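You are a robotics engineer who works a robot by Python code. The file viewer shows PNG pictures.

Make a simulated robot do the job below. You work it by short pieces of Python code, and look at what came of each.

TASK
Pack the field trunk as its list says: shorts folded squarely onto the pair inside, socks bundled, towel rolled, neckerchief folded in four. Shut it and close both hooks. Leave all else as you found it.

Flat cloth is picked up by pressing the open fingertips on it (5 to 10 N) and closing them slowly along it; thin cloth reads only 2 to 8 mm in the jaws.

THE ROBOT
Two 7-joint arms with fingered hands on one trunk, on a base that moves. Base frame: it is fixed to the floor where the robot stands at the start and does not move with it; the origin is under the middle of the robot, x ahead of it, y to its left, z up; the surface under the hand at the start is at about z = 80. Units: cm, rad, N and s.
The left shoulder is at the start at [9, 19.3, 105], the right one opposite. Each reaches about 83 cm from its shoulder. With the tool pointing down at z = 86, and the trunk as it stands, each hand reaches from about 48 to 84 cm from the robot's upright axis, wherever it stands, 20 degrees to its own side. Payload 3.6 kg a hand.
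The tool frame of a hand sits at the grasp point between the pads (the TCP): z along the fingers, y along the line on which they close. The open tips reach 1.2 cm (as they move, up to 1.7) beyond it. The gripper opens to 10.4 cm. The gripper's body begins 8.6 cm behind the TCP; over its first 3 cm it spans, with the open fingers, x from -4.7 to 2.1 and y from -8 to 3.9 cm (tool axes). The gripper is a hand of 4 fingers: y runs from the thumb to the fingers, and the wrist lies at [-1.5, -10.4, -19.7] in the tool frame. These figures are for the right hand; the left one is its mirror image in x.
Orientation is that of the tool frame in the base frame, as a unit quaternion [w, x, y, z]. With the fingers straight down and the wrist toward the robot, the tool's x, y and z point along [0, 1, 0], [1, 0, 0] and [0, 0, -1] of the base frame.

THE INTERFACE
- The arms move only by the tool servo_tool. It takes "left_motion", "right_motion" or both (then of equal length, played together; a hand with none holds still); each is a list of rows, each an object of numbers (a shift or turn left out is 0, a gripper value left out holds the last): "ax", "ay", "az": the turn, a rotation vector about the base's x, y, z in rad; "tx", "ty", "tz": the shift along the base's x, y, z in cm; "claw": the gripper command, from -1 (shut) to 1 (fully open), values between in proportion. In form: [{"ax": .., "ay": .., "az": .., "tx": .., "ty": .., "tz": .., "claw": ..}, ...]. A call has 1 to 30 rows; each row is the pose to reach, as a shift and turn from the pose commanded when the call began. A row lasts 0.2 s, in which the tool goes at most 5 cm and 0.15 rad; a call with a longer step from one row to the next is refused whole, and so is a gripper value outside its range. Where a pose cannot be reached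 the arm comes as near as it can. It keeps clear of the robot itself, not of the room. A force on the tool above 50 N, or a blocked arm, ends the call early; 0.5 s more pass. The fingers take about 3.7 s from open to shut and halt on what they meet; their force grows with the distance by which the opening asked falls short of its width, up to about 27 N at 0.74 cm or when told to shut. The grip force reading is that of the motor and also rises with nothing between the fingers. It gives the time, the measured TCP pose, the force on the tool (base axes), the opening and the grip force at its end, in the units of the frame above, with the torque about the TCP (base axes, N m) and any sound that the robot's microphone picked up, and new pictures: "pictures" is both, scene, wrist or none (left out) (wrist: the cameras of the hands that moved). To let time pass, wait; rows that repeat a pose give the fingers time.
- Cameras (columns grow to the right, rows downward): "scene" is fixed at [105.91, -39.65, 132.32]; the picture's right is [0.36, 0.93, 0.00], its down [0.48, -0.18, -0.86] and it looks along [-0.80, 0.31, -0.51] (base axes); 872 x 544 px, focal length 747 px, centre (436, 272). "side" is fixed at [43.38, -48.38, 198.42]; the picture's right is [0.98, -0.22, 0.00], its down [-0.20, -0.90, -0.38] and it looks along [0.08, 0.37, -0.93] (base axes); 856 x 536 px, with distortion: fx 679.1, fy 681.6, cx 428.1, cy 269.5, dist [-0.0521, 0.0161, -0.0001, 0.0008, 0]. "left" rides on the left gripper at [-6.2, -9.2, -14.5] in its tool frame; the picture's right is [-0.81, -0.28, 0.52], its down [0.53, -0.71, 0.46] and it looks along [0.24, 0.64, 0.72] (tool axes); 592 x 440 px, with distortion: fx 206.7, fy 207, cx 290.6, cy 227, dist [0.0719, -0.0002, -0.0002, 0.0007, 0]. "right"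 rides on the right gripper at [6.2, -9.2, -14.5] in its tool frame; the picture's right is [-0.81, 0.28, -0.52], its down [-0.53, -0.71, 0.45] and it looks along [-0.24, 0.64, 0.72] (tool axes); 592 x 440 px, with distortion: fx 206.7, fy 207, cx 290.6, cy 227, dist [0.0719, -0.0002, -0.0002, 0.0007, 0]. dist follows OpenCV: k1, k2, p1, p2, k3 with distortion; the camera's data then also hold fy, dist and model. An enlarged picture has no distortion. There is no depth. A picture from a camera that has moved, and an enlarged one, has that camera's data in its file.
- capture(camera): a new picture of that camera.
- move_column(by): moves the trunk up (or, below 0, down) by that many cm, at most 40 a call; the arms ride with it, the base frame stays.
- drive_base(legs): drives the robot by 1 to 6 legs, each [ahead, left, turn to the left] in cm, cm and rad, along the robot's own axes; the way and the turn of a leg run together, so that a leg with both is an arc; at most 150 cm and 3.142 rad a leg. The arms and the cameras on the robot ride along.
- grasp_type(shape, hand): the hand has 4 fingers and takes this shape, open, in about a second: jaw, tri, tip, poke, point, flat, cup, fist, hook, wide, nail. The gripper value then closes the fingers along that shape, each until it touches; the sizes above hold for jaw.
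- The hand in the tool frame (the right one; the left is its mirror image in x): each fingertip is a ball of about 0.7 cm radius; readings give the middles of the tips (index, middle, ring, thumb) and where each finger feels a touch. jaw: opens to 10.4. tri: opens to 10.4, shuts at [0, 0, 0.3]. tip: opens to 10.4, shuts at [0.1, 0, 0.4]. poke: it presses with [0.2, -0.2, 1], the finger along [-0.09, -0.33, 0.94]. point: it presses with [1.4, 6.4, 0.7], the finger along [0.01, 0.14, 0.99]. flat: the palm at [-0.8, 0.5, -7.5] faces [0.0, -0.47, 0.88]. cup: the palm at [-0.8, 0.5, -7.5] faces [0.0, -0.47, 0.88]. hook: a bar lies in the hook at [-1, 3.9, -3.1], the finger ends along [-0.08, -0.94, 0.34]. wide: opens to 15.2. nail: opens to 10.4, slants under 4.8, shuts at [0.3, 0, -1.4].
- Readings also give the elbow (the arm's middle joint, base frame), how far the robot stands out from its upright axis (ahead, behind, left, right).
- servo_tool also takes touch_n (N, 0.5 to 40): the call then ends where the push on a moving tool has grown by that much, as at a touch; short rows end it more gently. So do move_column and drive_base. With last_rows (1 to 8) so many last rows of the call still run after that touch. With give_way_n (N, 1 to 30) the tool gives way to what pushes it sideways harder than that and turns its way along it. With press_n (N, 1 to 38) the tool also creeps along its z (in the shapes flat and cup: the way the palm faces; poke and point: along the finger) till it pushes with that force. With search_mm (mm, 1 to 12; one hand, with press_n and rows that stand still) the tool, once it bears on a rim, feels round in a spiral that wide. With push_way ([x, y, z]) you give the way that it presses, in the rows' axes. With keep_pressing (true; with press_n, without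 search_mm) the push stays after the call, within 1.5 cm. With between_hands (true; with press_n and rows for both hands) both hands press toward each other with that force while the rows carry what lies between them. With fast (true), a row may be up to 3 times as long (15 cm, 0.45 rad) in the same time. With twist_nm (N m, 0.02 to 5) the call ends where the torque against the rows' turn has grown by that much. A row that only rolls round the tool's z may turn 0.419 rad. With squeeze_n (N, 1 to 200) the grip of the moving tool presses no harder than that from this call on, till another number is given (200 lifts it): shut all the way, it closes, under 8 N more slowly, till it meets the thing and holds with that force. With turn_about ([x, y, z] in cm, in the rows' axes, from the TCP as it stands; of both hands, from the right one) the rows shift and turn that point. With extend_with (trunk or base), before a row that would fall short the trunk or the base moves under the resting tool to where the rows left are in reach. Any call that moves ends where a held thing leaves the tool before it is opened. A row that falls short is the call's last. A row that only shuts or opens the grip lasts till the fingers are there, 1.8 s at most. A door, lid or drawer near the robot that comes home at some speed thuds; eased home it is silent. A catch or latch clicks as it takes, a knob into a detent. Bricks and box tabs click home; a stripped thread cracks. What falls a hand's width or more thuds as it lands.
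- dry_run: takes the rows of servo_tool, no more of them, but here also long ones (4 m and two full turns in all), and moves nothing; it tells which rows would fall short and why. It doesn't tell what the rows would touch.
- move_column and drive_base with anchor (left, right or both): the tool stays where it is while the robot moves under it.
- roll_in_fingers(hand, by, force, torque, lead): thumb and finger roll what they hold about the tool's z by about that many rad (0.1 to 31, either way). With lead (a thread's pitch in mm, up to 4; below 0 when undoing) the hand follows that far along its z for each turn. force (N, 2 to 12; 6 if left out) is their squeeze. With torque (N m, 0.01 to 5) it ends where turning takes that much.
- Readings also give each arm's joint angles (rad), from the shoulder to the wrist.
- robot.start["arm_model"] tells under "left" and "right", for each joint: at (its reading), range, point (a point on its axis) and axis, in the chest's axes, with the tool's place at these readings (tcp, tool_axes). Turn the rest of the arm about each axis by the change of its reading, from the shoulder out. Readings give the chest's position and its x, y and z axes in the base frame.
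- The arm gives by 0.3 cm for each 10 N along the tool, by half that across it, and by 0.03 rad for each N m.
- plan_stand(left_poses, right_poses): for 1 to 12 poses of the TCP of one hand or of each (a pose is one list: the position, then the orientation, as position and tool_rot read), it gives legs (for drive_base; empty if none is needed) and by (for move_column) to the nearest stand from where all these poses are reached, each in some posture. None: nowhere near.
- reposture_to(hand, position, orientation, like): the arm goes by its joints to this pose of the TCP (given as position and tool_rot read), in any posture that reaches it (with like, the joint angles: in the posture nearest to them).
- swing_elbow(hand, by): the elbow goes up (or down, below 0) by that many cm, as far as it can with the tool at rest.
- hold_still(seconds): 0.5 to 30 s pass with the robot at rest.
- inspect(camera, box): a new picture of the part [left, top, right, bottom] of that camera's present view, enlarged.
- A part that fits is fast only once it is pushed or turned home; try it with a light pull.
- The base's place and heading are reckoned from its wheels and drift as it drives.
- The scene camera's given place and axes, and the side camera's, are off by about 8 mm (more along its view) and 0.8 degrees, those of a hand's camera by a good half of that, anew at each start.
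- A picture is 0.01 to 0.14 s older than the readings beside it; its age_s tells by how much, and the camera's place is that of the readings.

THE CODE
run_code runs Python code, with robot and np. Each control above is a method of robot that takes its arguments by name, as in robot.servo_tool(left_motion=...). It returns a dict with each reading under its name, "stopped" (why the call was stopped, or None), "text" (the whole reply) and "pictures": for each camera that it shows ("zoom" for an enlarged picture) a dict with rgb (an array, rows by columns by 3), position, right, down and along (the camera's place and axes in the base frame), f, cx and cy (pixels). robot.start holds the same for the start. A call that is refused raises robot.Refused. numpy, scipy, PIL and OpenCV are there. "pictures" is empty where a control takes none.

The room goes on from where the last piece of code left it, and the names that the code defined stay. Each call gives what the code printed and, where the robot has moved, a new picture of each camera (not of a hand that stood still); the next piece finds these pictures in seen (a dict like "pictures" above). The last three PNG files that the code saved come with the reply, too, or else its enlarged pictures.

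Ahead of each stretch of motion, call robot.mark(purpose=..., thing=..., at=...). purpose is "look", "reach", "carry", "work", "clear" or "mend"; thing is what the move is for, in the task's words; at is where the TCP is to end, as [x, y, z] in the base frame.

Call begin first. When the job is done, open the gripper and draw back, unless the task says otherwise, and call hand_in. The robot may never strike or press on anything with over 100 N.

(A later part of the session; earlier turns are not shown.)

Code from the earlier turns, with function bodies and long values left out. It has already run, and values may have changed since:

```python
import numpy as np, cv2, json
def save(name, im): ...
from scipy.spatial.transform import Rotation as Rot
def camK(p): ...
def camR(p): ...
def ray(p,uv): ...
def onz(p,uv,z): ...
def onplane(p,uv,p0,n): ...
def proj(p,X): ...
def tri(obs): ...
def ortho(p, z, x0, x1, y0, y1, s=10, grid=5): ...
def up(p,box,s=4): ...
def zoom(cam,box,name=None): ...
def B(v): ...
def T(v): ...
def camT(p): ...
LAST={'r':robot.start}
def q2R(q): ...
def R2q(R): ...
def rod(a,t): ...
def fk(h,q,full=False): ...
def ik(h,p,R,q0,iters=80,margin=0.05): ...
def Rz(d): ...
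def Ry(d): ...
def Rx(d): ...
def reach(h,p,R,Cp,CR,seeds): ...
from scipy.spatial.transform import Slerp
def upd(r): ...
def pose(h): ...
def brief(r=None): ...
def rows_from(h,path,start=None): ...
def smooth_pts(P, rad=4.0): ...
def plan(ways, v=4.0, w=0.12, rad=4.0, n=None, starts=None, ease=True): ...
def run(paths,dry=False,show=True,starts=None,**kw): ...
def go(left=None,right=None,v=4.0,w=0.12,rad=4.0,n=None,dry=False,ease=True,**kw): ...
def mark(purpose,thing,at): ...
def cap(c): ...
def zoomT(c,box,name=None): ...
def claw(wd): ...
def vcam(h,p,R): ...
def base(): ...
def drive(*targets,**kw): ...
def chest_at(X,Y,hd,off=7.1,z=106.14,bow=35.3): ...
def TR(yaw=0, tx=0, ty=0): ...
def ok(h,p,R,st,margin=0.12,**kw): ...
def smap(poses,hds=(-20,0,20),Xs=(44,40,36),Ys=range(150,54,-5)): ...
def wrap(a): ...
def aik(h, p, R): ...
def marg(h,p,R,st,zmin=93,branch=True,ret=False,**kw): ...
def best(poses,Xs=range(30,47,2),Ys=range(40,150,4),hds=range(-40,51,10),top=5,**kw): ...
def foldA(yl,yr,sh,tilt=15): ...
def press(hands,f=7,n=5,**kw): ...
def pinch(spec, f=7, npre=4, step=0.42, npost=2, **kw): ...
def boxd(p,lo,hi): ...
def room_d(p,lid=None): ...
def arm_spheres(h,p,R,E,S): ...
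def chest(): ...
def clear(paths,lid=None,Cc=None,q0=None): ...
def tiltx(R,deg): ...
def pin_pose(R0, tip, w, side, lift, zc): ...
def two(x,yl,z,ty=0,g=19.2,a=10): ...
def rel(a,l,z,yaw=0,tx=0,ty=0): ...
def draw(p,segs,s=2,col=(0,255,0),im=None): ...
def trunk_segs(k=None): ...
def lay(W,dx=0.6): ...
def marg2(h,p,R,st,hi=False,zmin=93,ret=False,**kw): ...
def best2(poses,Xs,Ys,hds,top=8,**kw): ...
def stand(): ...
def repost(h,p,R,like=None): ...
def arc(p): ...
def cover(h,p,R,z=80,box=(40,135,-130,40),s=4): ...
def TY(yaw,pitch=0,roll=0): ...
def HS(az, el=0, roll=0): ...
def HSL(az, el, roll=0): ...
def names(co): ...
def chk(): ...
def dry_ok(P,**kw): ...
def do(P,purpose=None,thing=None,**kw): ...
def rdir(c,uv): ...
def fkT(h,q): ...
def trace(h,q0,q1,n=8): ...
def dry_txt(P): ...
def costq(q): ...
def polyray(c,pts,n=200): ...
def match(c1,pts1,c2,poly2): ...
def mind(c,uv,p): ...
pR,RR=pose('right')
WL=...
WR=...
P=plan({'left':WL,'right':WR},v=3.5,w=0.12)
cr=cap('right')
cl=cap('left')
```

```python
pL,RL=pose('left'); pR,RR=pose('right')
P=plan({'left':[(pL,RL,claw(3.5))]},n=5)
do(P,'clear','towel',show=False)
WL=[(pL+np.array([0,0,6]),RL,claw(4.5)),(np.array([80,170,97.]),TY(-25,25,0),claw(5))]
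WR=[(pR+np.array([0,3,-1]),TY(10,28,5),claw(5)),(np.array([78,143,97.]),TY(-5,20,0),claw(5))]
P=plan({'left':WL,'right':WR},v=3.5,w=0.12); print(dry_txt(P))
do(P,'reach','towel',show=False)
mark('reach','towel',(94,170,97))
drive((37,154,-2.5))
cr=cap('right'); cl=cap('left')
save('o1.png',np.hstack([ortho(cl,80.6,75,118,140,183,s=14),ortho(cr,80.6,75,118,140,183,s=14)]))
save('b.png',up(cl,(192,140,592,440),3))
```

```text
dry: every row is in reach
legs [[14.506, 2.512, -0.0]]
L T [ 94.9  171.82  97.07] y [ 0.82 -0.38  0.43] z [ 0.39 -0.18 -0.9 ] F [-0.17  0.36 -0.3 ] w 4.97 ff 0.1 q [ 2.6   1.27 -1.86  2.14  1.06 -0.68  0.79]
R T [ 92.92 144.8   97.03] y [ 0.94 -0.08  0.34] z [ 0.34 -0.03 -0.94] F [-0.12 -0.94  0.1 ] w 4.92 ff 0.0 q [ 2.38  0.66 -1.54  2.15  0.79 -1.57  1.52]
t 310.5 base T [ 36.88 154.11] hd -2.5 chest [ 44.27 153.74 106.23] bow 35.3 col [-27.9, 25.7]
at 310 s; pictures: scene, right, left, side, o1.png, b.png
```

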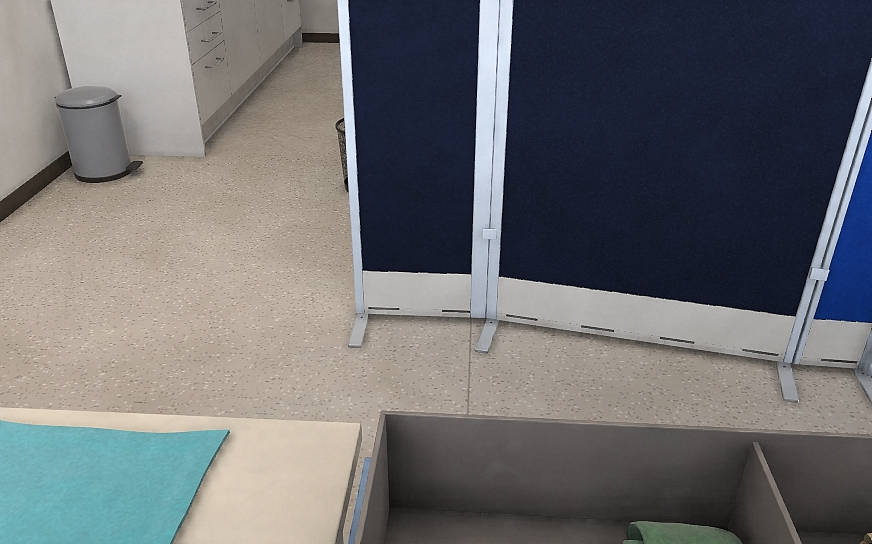

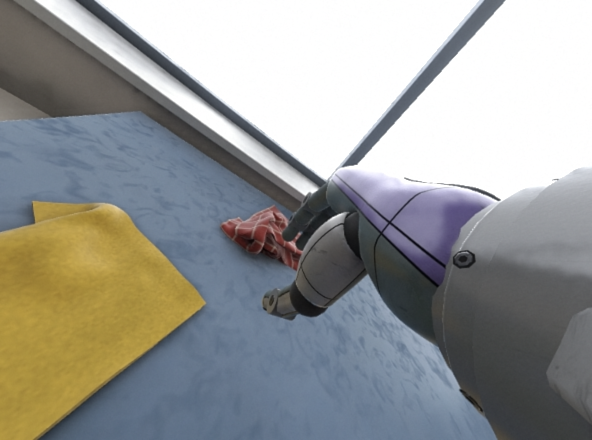

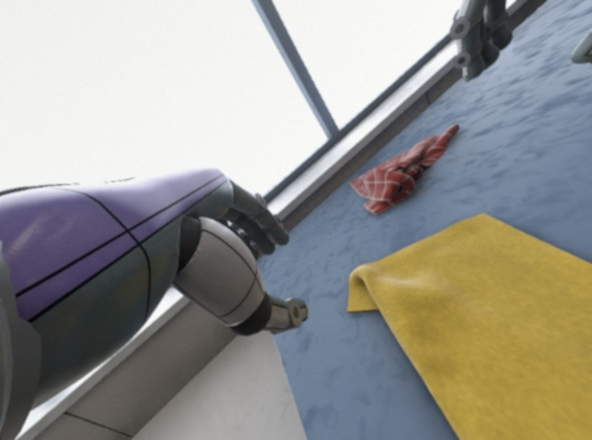

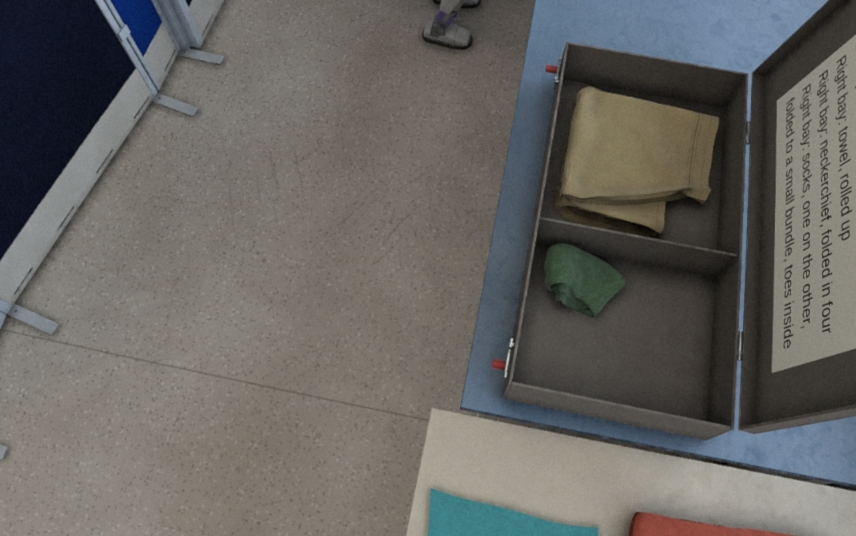

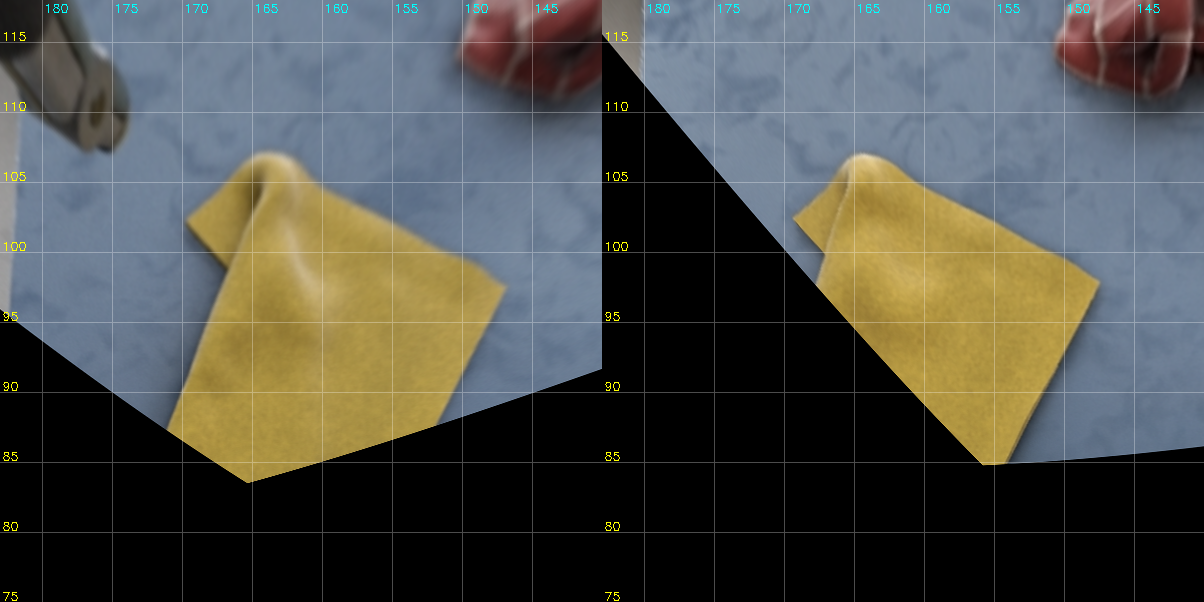

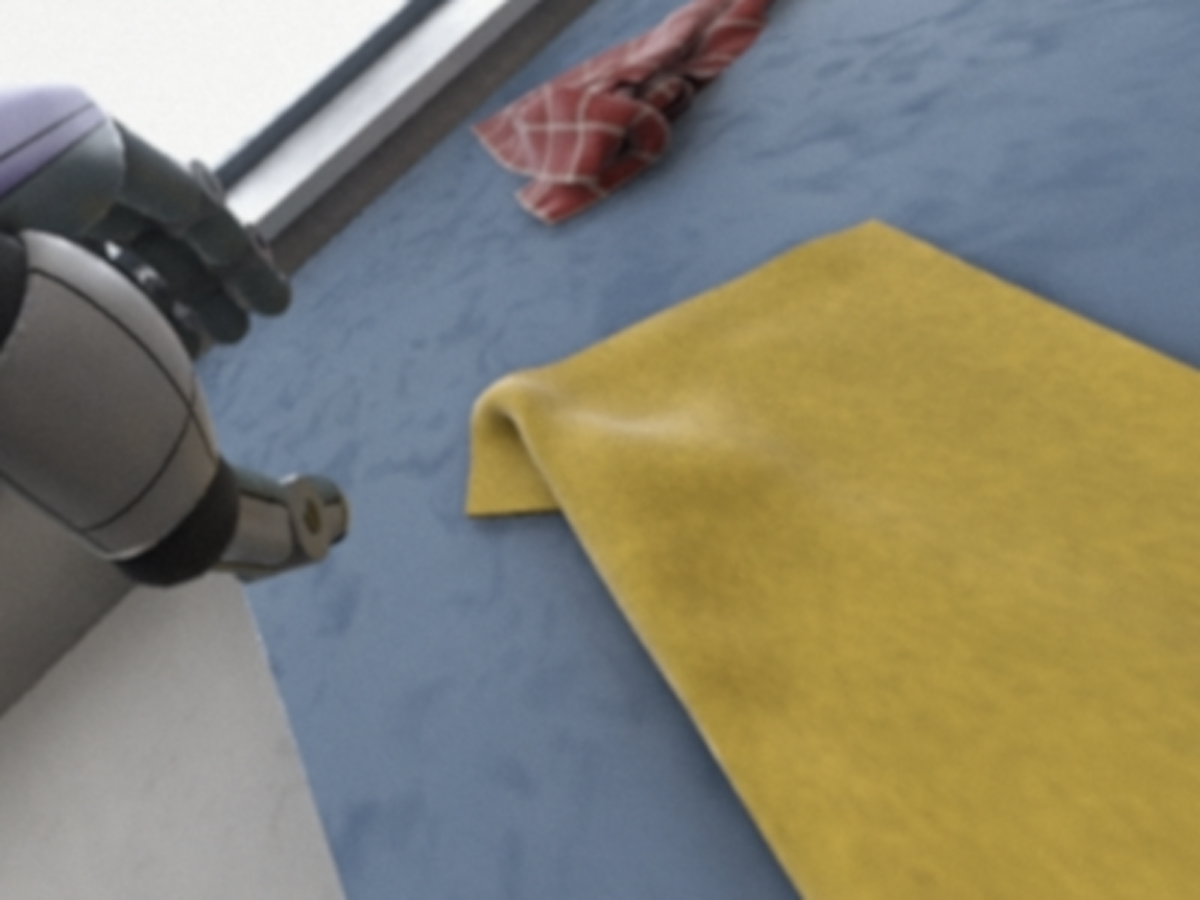

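```python
def tipT(h,which,w):
    sx=1 if h=='right' else -1
    if which=='thumb': return np.array([0,-(w/2+0.8),0.27])
    if which=='mid': return np.array([-0.25*sx,w/2+0.7,0.38])
def at_tip(h,which,w,c,Rr): return np.array(c,float)-Rr@tipT(h,which,w)
r=LAST['r']; pL,RL=pose('left')
print([np.round(RL.T@(T(t)-pL),2) for t in r['left_fingertips']])
Ra=TY(-35,25,0)
a0=at_tip('left','thumb',5,(102.2,167.5,83.6),Ra); a1=at_tip('left','thumb',5,(102.2,167.5,81.0),Ra); a2=at_tip('left','thumb',5,(108.3,170.2,81.1),Ra)
Rr=TY(-25,8,0)
P=plan({'left':[(a0+np.array([-1,0.5,4]),Ra,claw(5)),(a0,Ra,claw(5))],'right':[(np.array([95,149,92.]),TY(-15,14,0),claw(5)),(np.array([95.5,151,88.5]),Rr,claw(5))]},v=3.5,w=0.12)
print(a0,a1,a2,len(P['left']),dry_txt(P))
P2=plan({'left':[(a0,Ra,claw(5)),(a1,Ra,claw(5)),(a2,Ra,claw(5))]},v=3.5); print(dry_txt(P2))
```

```text
[array([-193.83,  -56.84,   80.74]), array([-192.55,  -55.76,   81.2 ]), array([-191.34,  -55.04,   81.88]), array([-197.61,  -52.16,   83.  ])]
[104.56 165.85  85.24] [104.56 165.85  82.64] [110.66 168.55  82.74] 8 dry: every row is in reach
dry: every row is in reach
at 310 s; pictures: scene, side
```

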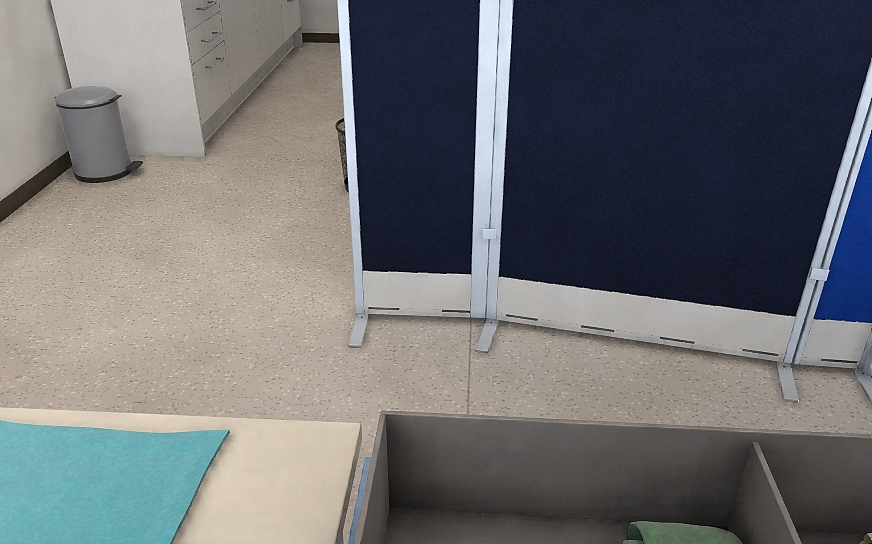

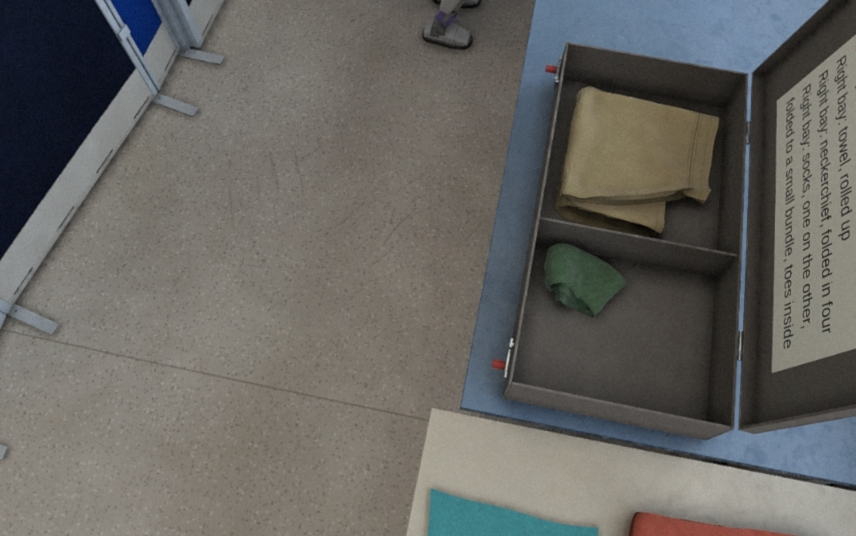

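```python
print(r['left_fingertips'])
do(P,'reach','towel')
cr=cap('right'); cl=cap('left')
im=ortho(cl,80.5,88,115,155,178,s=24,grid=2); save('o1.png',im)
z=zoomT('left',[230,200,400,330],'z.png')
print('target px',proj(z,np.array([102.2,167.5,80.5])))
```

```text
[[-0.57, 3.24, 0.31], [1.17, 3.19, 0.35], [2.7, 3.26, 0.04], [-0.03, -3.17, 0.26]]
L T [104.6  165.83  85.19] y [ 0.74 -0.52  0.42] z [ 0.34 -0.24 -0.91] F [0.01 0.22 0.  ] w 4.97 ff 0.1 q [ 2.29  0.9  -1.92  1.66  1.03 -0.27  0.64]
R T [ 95.55 151.03  88.45] y [ 0.9  -0.42  0.14] z [ 0.13 -0.06 -0.99] F [-0.43 -0.74 -0.1 ] w 4.92 ff 0.1 q [ 2.24  0.28 -1.58  1.74  0.85 -1.76  1.77]
t 312.4 base T [ 36.91 154.11] hd -2.5 chest [ 44.35 153.76 106.22] bow 35.3 col [-27.9, 25.7]
   > left joints allow a turn about the tool's z of: [0.0, -1.047]
   > right joints allow a turn about the tool's z of: [1.745, -3.142]
target px [[333.5  430.11]]
at 312 s; pictures: scene, right, left, side, o1.png, z.png
```

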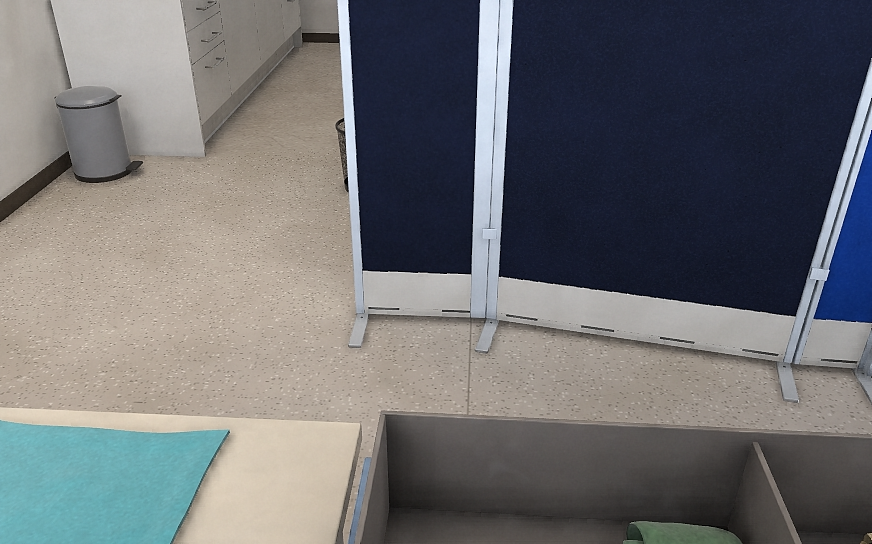

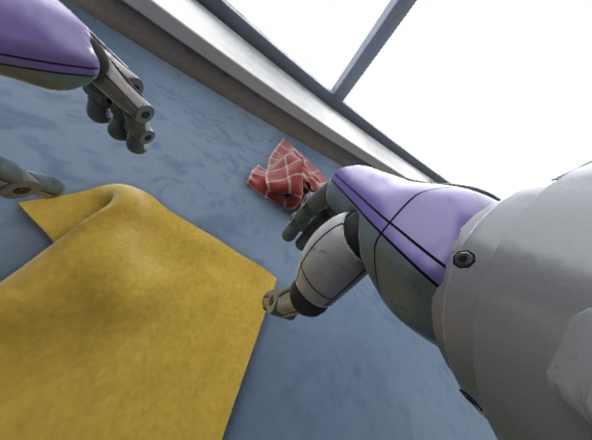

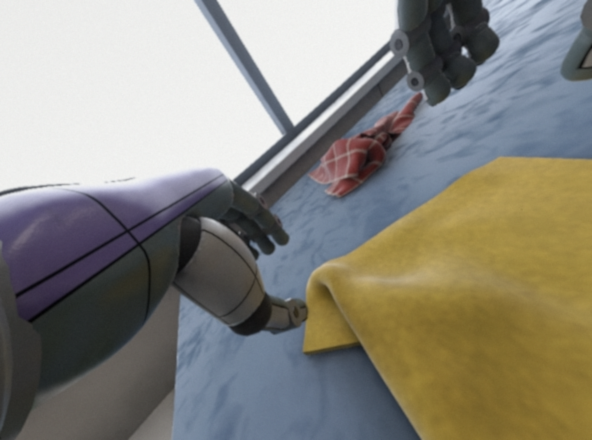

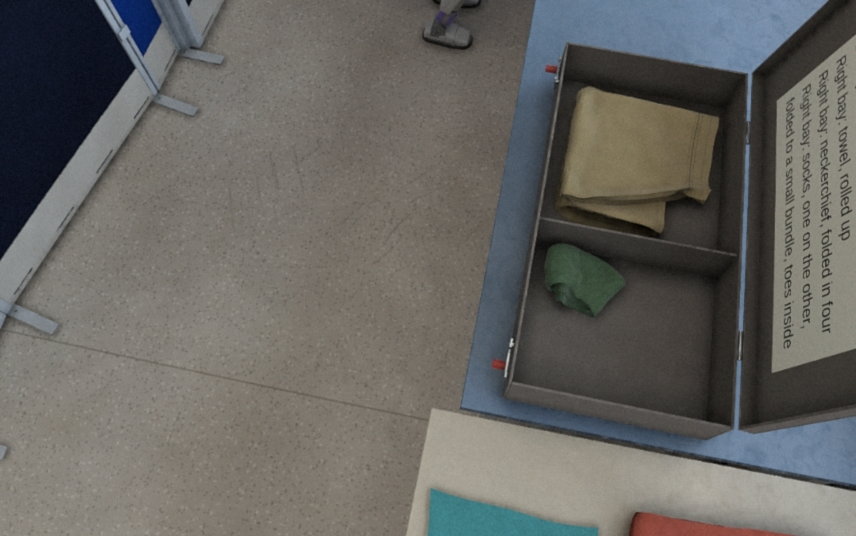

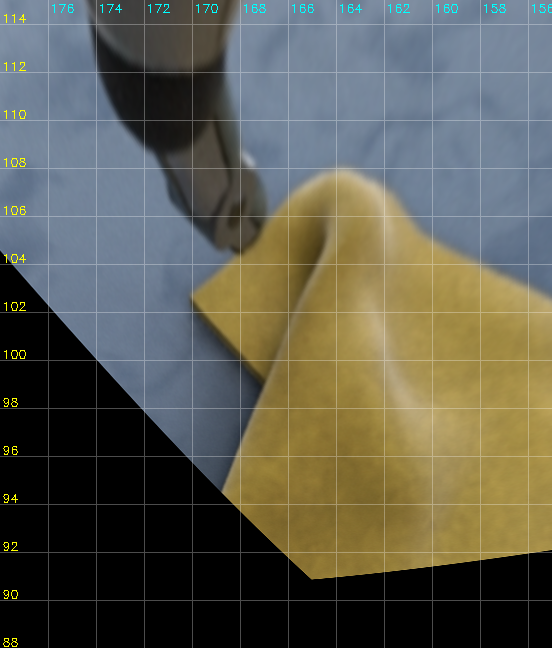

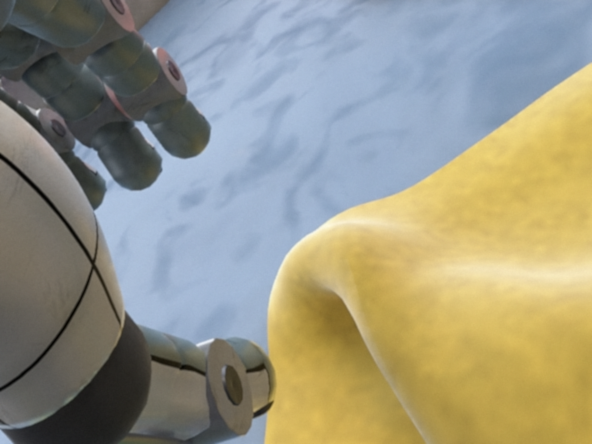

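```python
a1=at_tip('left','thumb',5,(102.3,167.7,80.7),Ra)
P=plan({'left':[(a1,Ra,claw(5))]},n=5)
do(P,'work','towel',touch_n=2.5)
p,_=pose('left'); print('touch z',p[2])
a2=p+np.array([6.3,2.7,0])
P=plan({'left':[(a2,TY(-40,25,0),claw(5))]},n=8)
do(P,'work','towel',press_n=3,push_way=[0,0,-1])
cr=cap('right'); cl=cap('left')
save('o1.png',np.hstack([ortho(cl,80.5,85,118,142,180,s=16),ortho(cr,80.5,85,118,142,180,s=16)]))
```

```text
STOPPED: stopped in row 5 (left hand): the force on the tool changed by as much as was asked; the commanded pose now lies on the row's line, as far along as the tool got
L T [104.61 166.04  82.83] y [ 0.74 -0.52  0.42] z [ 0.35 -0.24 -0.91] F [0.32 0.26 1.9 ] w 4.94 ff 0.1 q [ 2.19  0.91 -1.86  1.64  0.93 -0.26  0.68]
R T [ 95.53 151.02  88.47] y [ 0.9  -0.42  0.14] z [ 0.13 -0.06 -0.99] F [-0.34 -0.7   0.2 ] w 4.92 ff 0.1 q [ 2.24  0.28 -1.58  1.74  0.85 -1.76  1.77]
t 314.3 base T [ 36.91 154.11] hd -2.5 chest [ 44.32 153.75 106.22] bow 35.3 col [-27.9, 25.7]
   > left joints allow a turn about the tool's z of: [0.0, -1.222]
   > stopped in row 5 (left hand): the force on the tool changed by as much as was asked; the commanded pose now lies on the row's line, as far along as the tool got
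touch z 82.83
L T [110.89 168.76  82.88] y [ 0.7  -0.57  0.42] z [ 0.32 -0.27 -0.91] F [-1.03  0.08  2.8 ] w 5.06 ff 0.1 q [ 2.51  0.56 -2.59  1.2   0.93  0.34  1.12]
R T [ 95.52 151.04  88.49] y [ 0.9  -0.42  0.14] z [ 0.13 -0.06 -0.99] F [-0.7  -0.64  0.1 ] w 4.92 ff 0.1 q [ 2.24  0.28 -1.58  1.74  0.85 -1.76  1.77]
t 316.4 base T [ 36.91 154.11] hd -2.5 chest [ 44.29 153.75 106.23] bow 35.3 col [-27.9, 25.7]
   > left joints allow a turn about the tool's z of: [0.698, -2.618]
at 316 s; pictures: scene, left, side, o1.png
```

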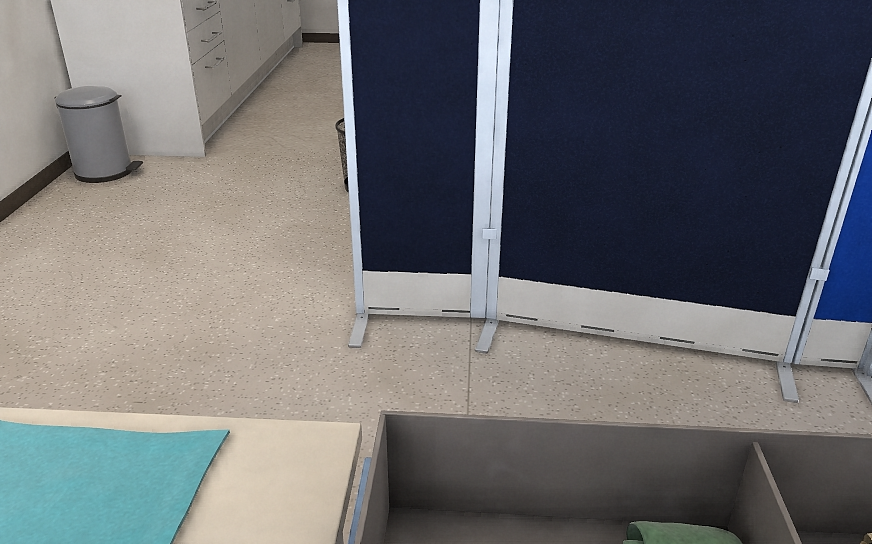

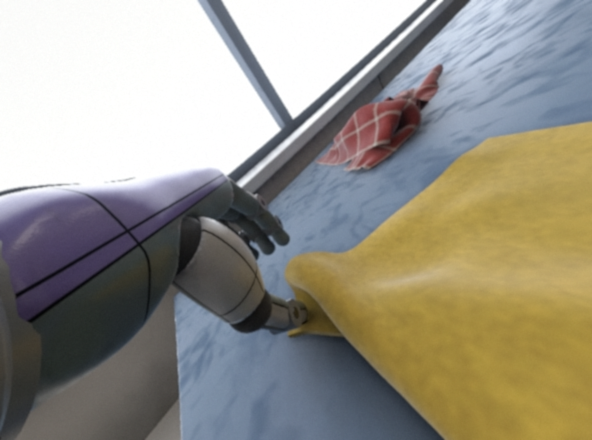

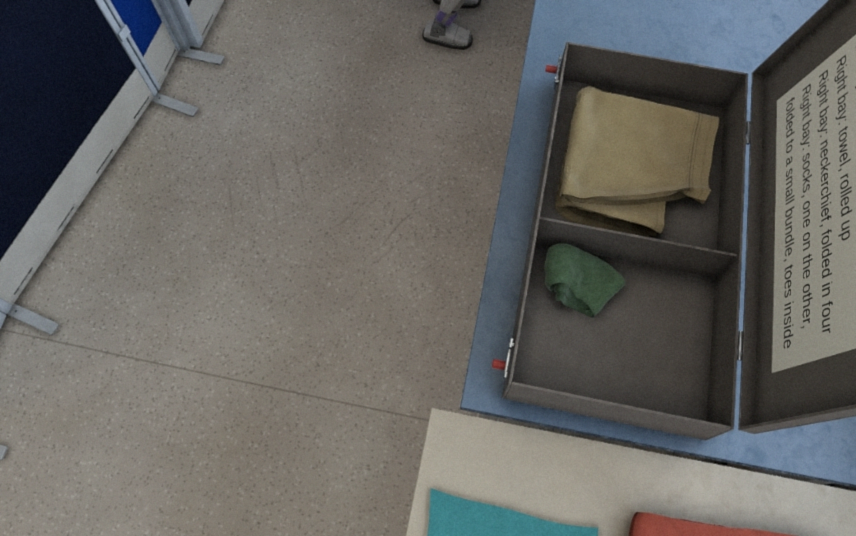

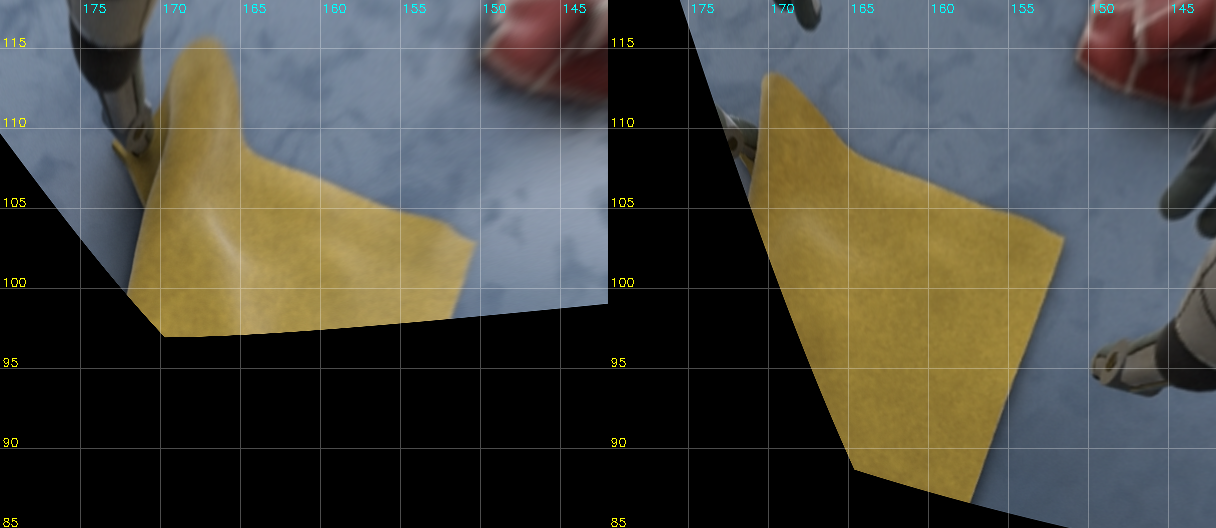

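```python
Rr=TY(-21,0,0); pg=np.array([101.2,156.9,82.3])
P=plan({'right':[(pg+np.array([-0.5,-1,3.5]),TY(-21,3,0),claw(5)),(pg,Rr,claw(5))]},v=3,w=0.12)
do(P,'reach','towel')
mark('work','towel',pg)
pinch({'right':-0.5},f=7,npre=6)
cr=cap('right'); cl=cap('left')
save('a.png',up(cr,(100,150,400,400),3)); save('b.png',up(cl,(250,60,592,400),3))
```

```text
L T [110.85 168.8   82.78] y [ 0.7  -0.58  0.42] z [ 0.32 -0.27 -0.91] F [-0.11  0.72  2.8 ] w 4.99 ff 0.2 q [ 2.5   0.56 -2.58  1.19  0.91  0.35  1.13]
R T [101.23 156.91  82.25] y [ 0.93 -0.36  0.01] z [ 0.01  0.   -1.  ] F [-0.83 -0.6   0.2 ] w 4.92 ff 0.1 q [ 2.13  0.06 -1.6   1.25  0.88 -1.5   1.55]
t 318.0 base T [ 36.91 154.11] hd -2.5 chest [ 44.32 153.75 106.23] bow 35.3 col [-27.9, 25.7]
   > right joints allow a turn about the tool's z of: [0.698, -1.92]
L T [110.86 168.75  82.82] y [ 0.69 -0.58  0.42] z [ 0.32 -0.28 -0.91] F [-0.46 -0.21  2.6 ] w 5.04 ff 0.0 q [ 2.5   0.56 -2.58  1.19  0.91  0.35  1.14]
R T [100.29 157.38  81.26] y [ 0.93 -0.36  0.01] z [ 0.01  0.   -1.  ] F [0.96 0.55 8.4 ] w 0.77 ff 27.3 q [ 2.11  0.06 -1.6   1.28  0.85 -1.51  1.58]
t 324.1 base T [ 36.91 154.11] hd -2.5 chest [ 44.26 153.76 106.24] bow 35.2 col [-27.9, 25.7]
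   > right joints allow a turn about the tool's z of: [0.698, -2.094]
at 324 s; pictures: scene, right, side, a.png, b.png
```

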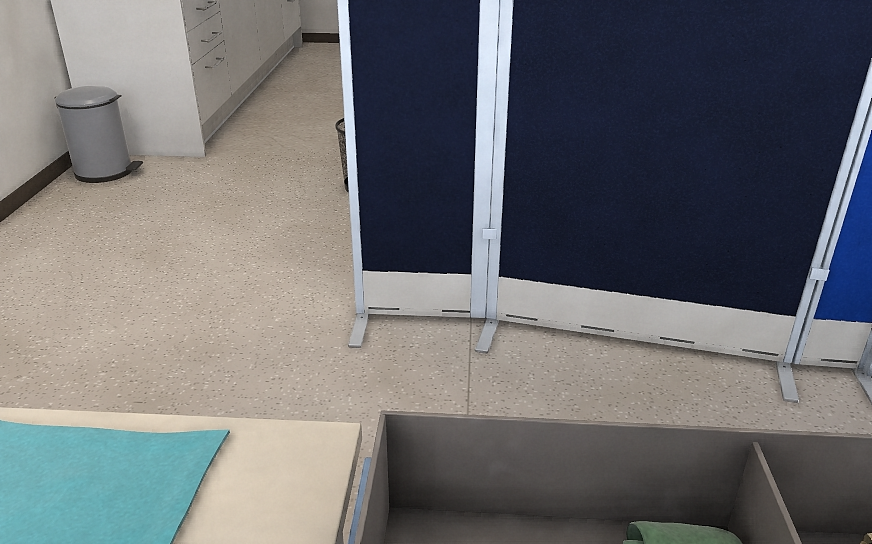

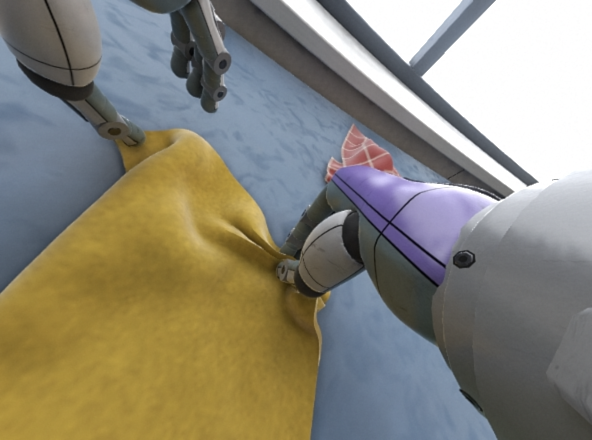

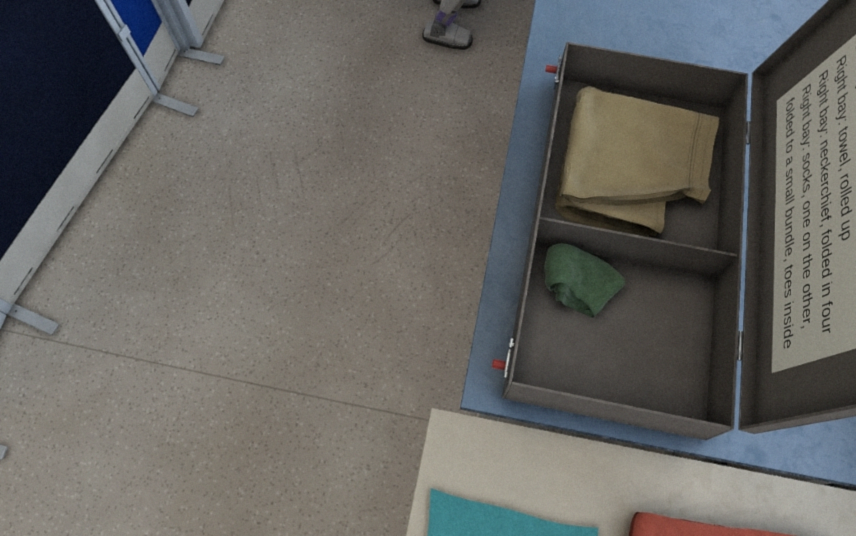

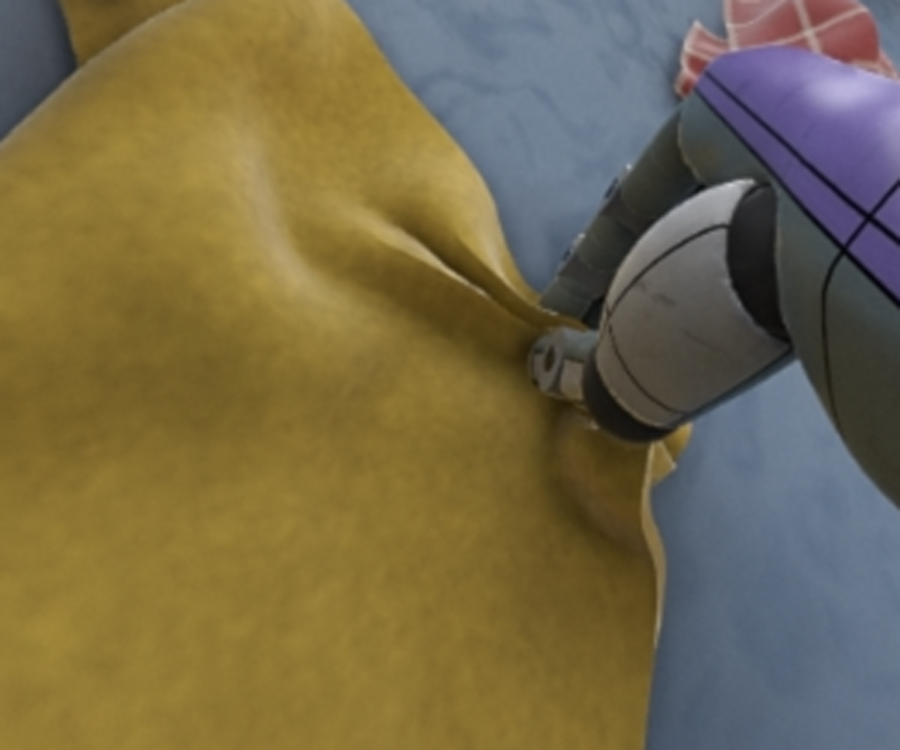

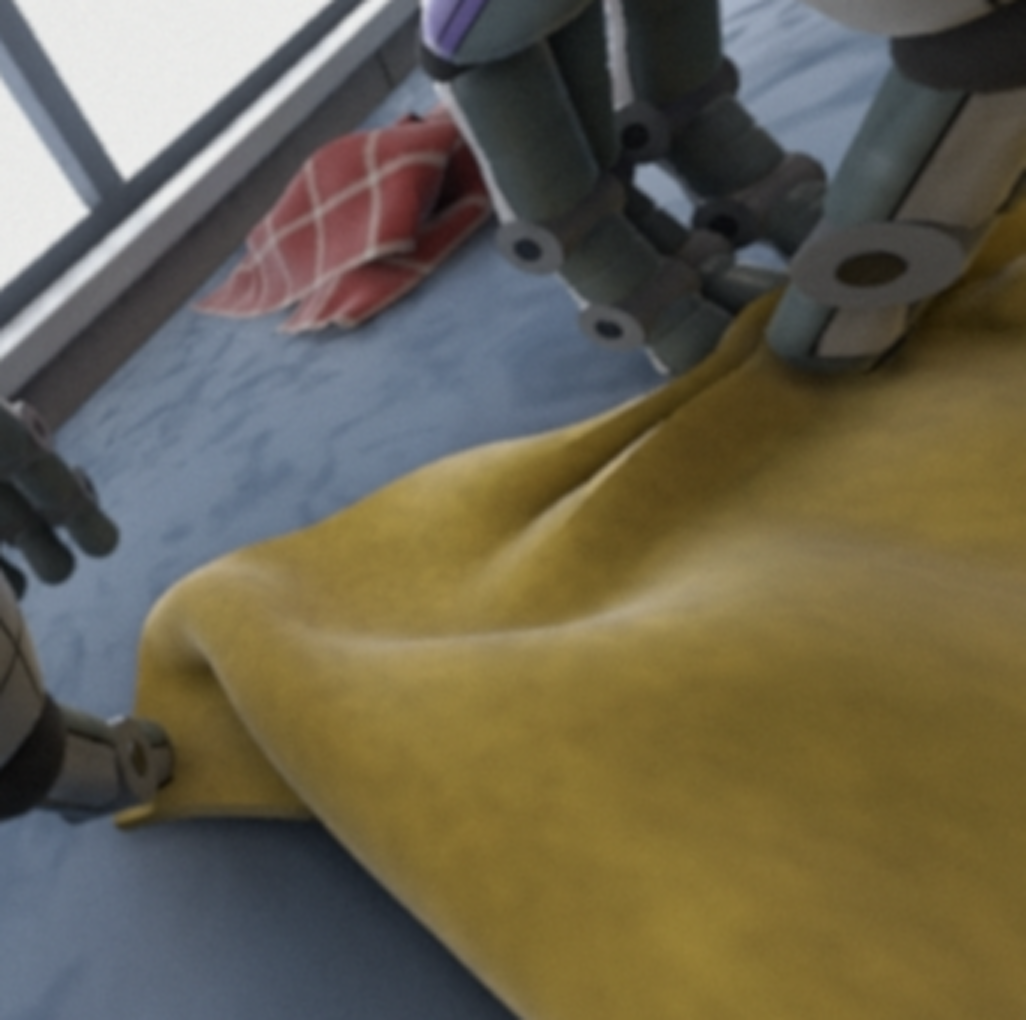

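```python
pR,RR=pose('right')
P=plan({'right':[(pR+np.array([0.3,-1,1.0]),RR,-1),(np.array([103.5,150.6,82.8]),TY(-12,6,0),-1)]},v=2,w=0.1)
do(P,'work','towel')
cr=cap('right'); cl=cap('left')
save('o1.png',np.hstack([ortho(cl,80.5,85,118,142,180,s=16),ortho(cr,80.5,85,118,142,180,s=16)]))
```

```text
L T [110.92 168.72  82.77] y [ 0.69 -0.58  0.42] z [ 0.32 -0.28 -0.91] F [-0.8  -1.13  2.3 ] w 4.99 ff 0.1 q [ 2.5   0.56 -2.58  1.19  0.91  0.35  1.14]
R T [103.4  150.54  82.36] y [ 0.97 -0.21  0.1 ] z [ 0.1  -0.02 -0.99] F [-0.01  0.98  0.  ] w 0.43 ff 27.1 q [ 2.13  0.28 -1.62  1.43  0.79 -1.35  1.44]
t 326.0 base T [ 36.91 154.11] hd -2.5 chest [ 44.35 153.75 106.14] bow 35.3 col [-27.9, 25.7]
   > right joints allow a turn about the tool's z of: [1.222, -1.92]
at 326 s; pictures: scene, right, side, o1.png
```

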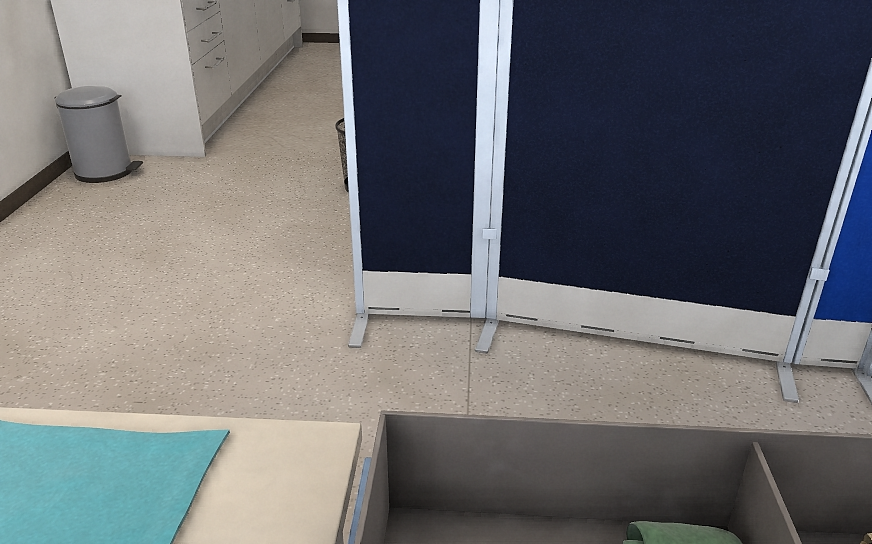

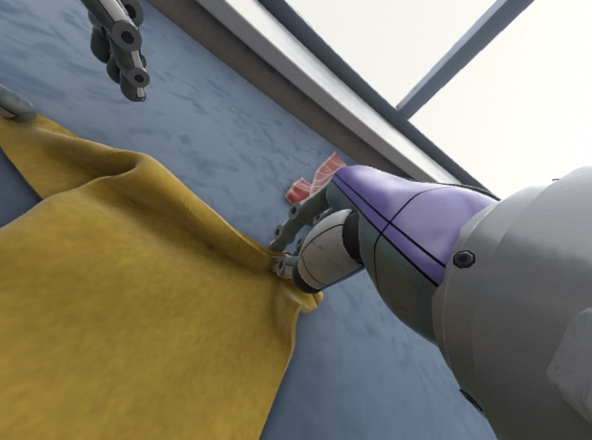

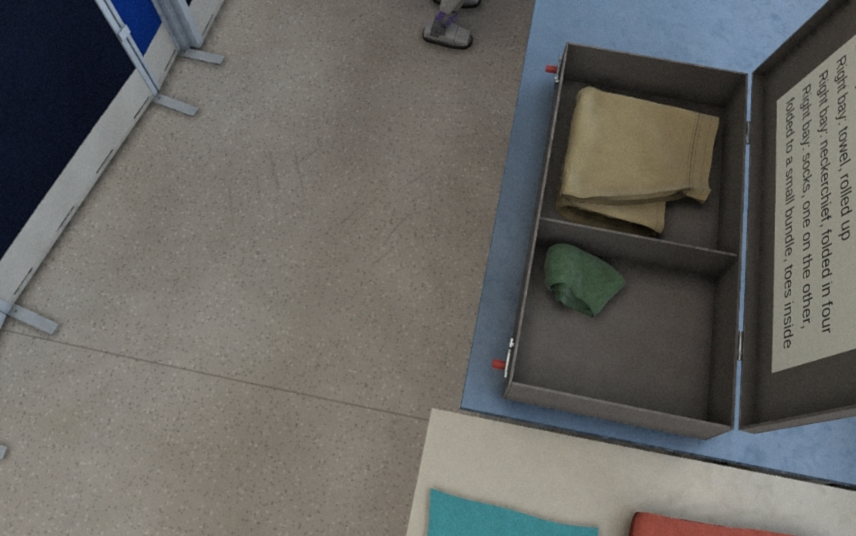

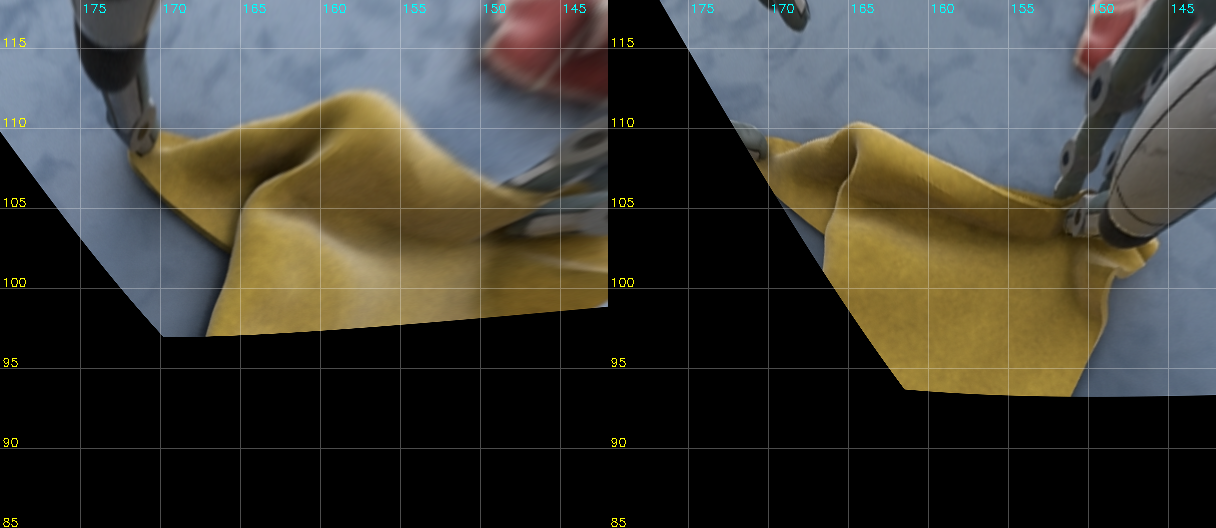

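```python
pL,RL=pose('left'); pR,RR=pose('right')
th=pL+RL@np.array(LAST['r']['left_fingertips'][3]); print('thumb',th)
print('edge',tri([(cl,proj(cl,np.array([112.3,157.5,80.5]))[0]),(cr,proj(cr,np.array([110.3,164.3,80.5]))[0])]))
def pivot_path(h,th,Rs,ws,n):
    p0,R0=pose(h); w0=LAST['r'][h+'_gripper_width']
    sl=Slerp(np.linspace(0,1,len(Rs)+1),Rot.from_matrix([R0]+Rs)); out=[]
    for s in np.linspace(0,1,n+1)[1:]:
        Rr=sl(s).as_matrix(); w=w0+(ws-w0)*s
        out.append((at_tip(h,'thumb',w,th,Rr),Rr,claw(w)))
    return out
for yaw,ro in [(-105,-15),(-105,15),(-95,15),(-95,-15),(-85,10),(-85,-10)]:
    Rg=TY(yaw,8,ro)
    Pp={'left':pivot_path('left',th,[Rg],3.0,11)}
    print(yaw,ro,np.round(Rg[:,2],2),dry_txt(Pp))
```

```text
thumb [108.72 170.39  81.11]
edge (array([106.48, 163.  ,  84.43]), [0.17, 0.17])
-105 -15 [-0.04 -0.13 -0.99] dry: left hand would fall short: row 8, 9, 10, 11 (row 8: the arm is stretched; short by 0.1 cm and 0.087 rad; no clear posture reaches the last pose from here; it does with the base 10.0 cm ahead and 0.0 to the left; it does with
-105 15 [-0.04 -0.13 -0.99] dry: left hand would fall short: row 6, 7, 8, 9, 10, 11 (row 6: the arm is stretched; short by 0.3 cm and 0.122 rad; no clear posture reaches the last pose from here; it does with the base 10.0 cm ahead and 0.0 to the left and the
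-95 15 [-0.01 -0.14 -0.99] dry: left hand would fall short: row 7, 8, 9, 10, 11 (row 7: the arm is stretched; short by 0.3 cm and 0.157 rad; no clear posture reaches the last pose from here; it does with the base 10.0 cm ahead and 0.0 to the left and the tr
-95 -15 [-0.01 -0.14 -0.99] dry: left hand would fall short: row 9, 10, 11 (row 9: the arm is stretched; short by 0.1 cm and 0.052 rad; the last pose is in reach with the trunk moved by -15.0 cm; with extend_with the robot looks for a place from which the ro
-85 10 [ 0.01 -0.14 -0.99] dry: left hand would fall short: row 8, 9, 10, 11 (row 8: joint 4 at its end (1 is at the shoulder); short by 0.1 cm and 0.087 rad; no clear posture reaches the last pose from here; it does with the base 10.0 cm ahead and 0.0 to t
-85 -10 [ 0.01 -0.14 -0.99] dry: left hand would fall short: row 11 (row 11: the arm is stretched; short by 0.2 cm and 0.105 rad; the last pose is in reach with the trunk moved by -10.0 cm; with extend_with the robot looks for a place from which the rows are
at 326 s; pictures: scene, side
```

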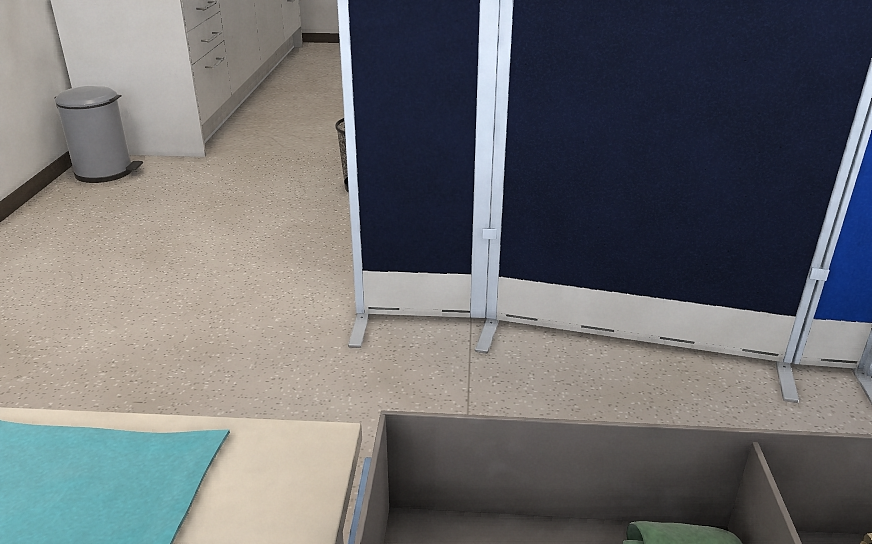

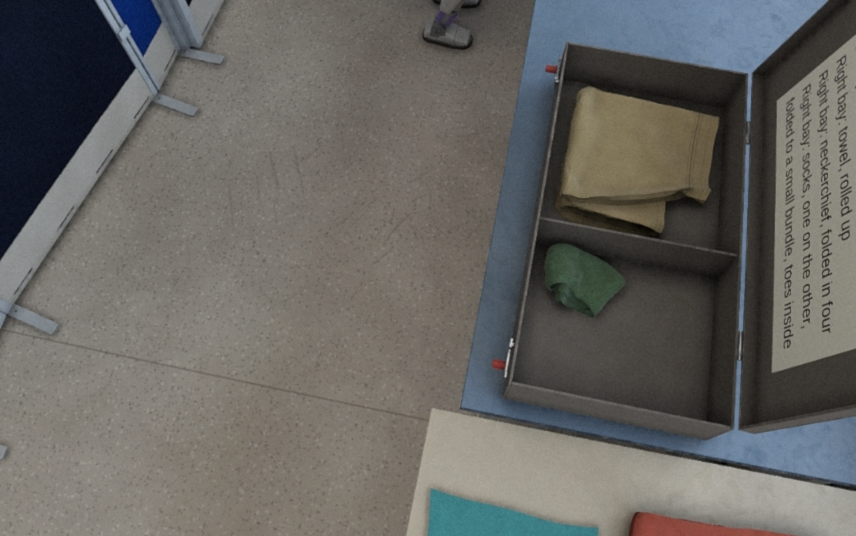

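```python
for yaw,tl in [(-108,12),(-108,18),(-112,18),(-112,24)]:
    Rg=Ry(-tl)@TY(yaw,4,0)
    Pp={'left':pivot_path('left',th,[Rg],3.0,12)}
    p=Pp['left'][-1][0]
    print(yaw,tl,np.round(Rg[:,2],2),[np.round(p+Rg@np.array(t),1) for t in [(-0.57,2.2,0.31),(1.17,2.2,0.35)]],dry_txt(Pp))
```

```text
-108 12 [ 0.19 -0.07 -0.98] [array([106.8, 166.3,  81. ]), array([108.4, 165.8,  81.3])] dry: left hand would fall short: row 10, 11, 12 (row 10: the arm is stretched; short by 0.2 cm and 0.105 rad; the last pose is in reach with the trunk moved by -10.0 cm; with extend_with the robot looks for a place from which the 
-108 18 [ 0.29 -0.07 -0.96] [array([106.8, 166.3,  80.8]), array([108.4, 165.8,  81.2])] dry: every row is in reach
-112 18 [ 0.28 -0.06 -0.96] [array([106.5, 166.4,  80.7]), array([108.1, 165.8,  81.1])] dry: left hand would fall short: row 12 (row 12: the arm is stretched; short by 0.2 cm and 0.105 rad; the last pose is in reach with the trunk moved by -5.0 cm; with extend_with the robot looks for a place from which the rows are 
-112 24 [ 0.38 -0.06 -0.92] [array([106.6, 166.4,  80.5]), array([108.1, 165.8,  81.1])] dry: every row is in reach
at 326 s; pictures: scene, side
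```

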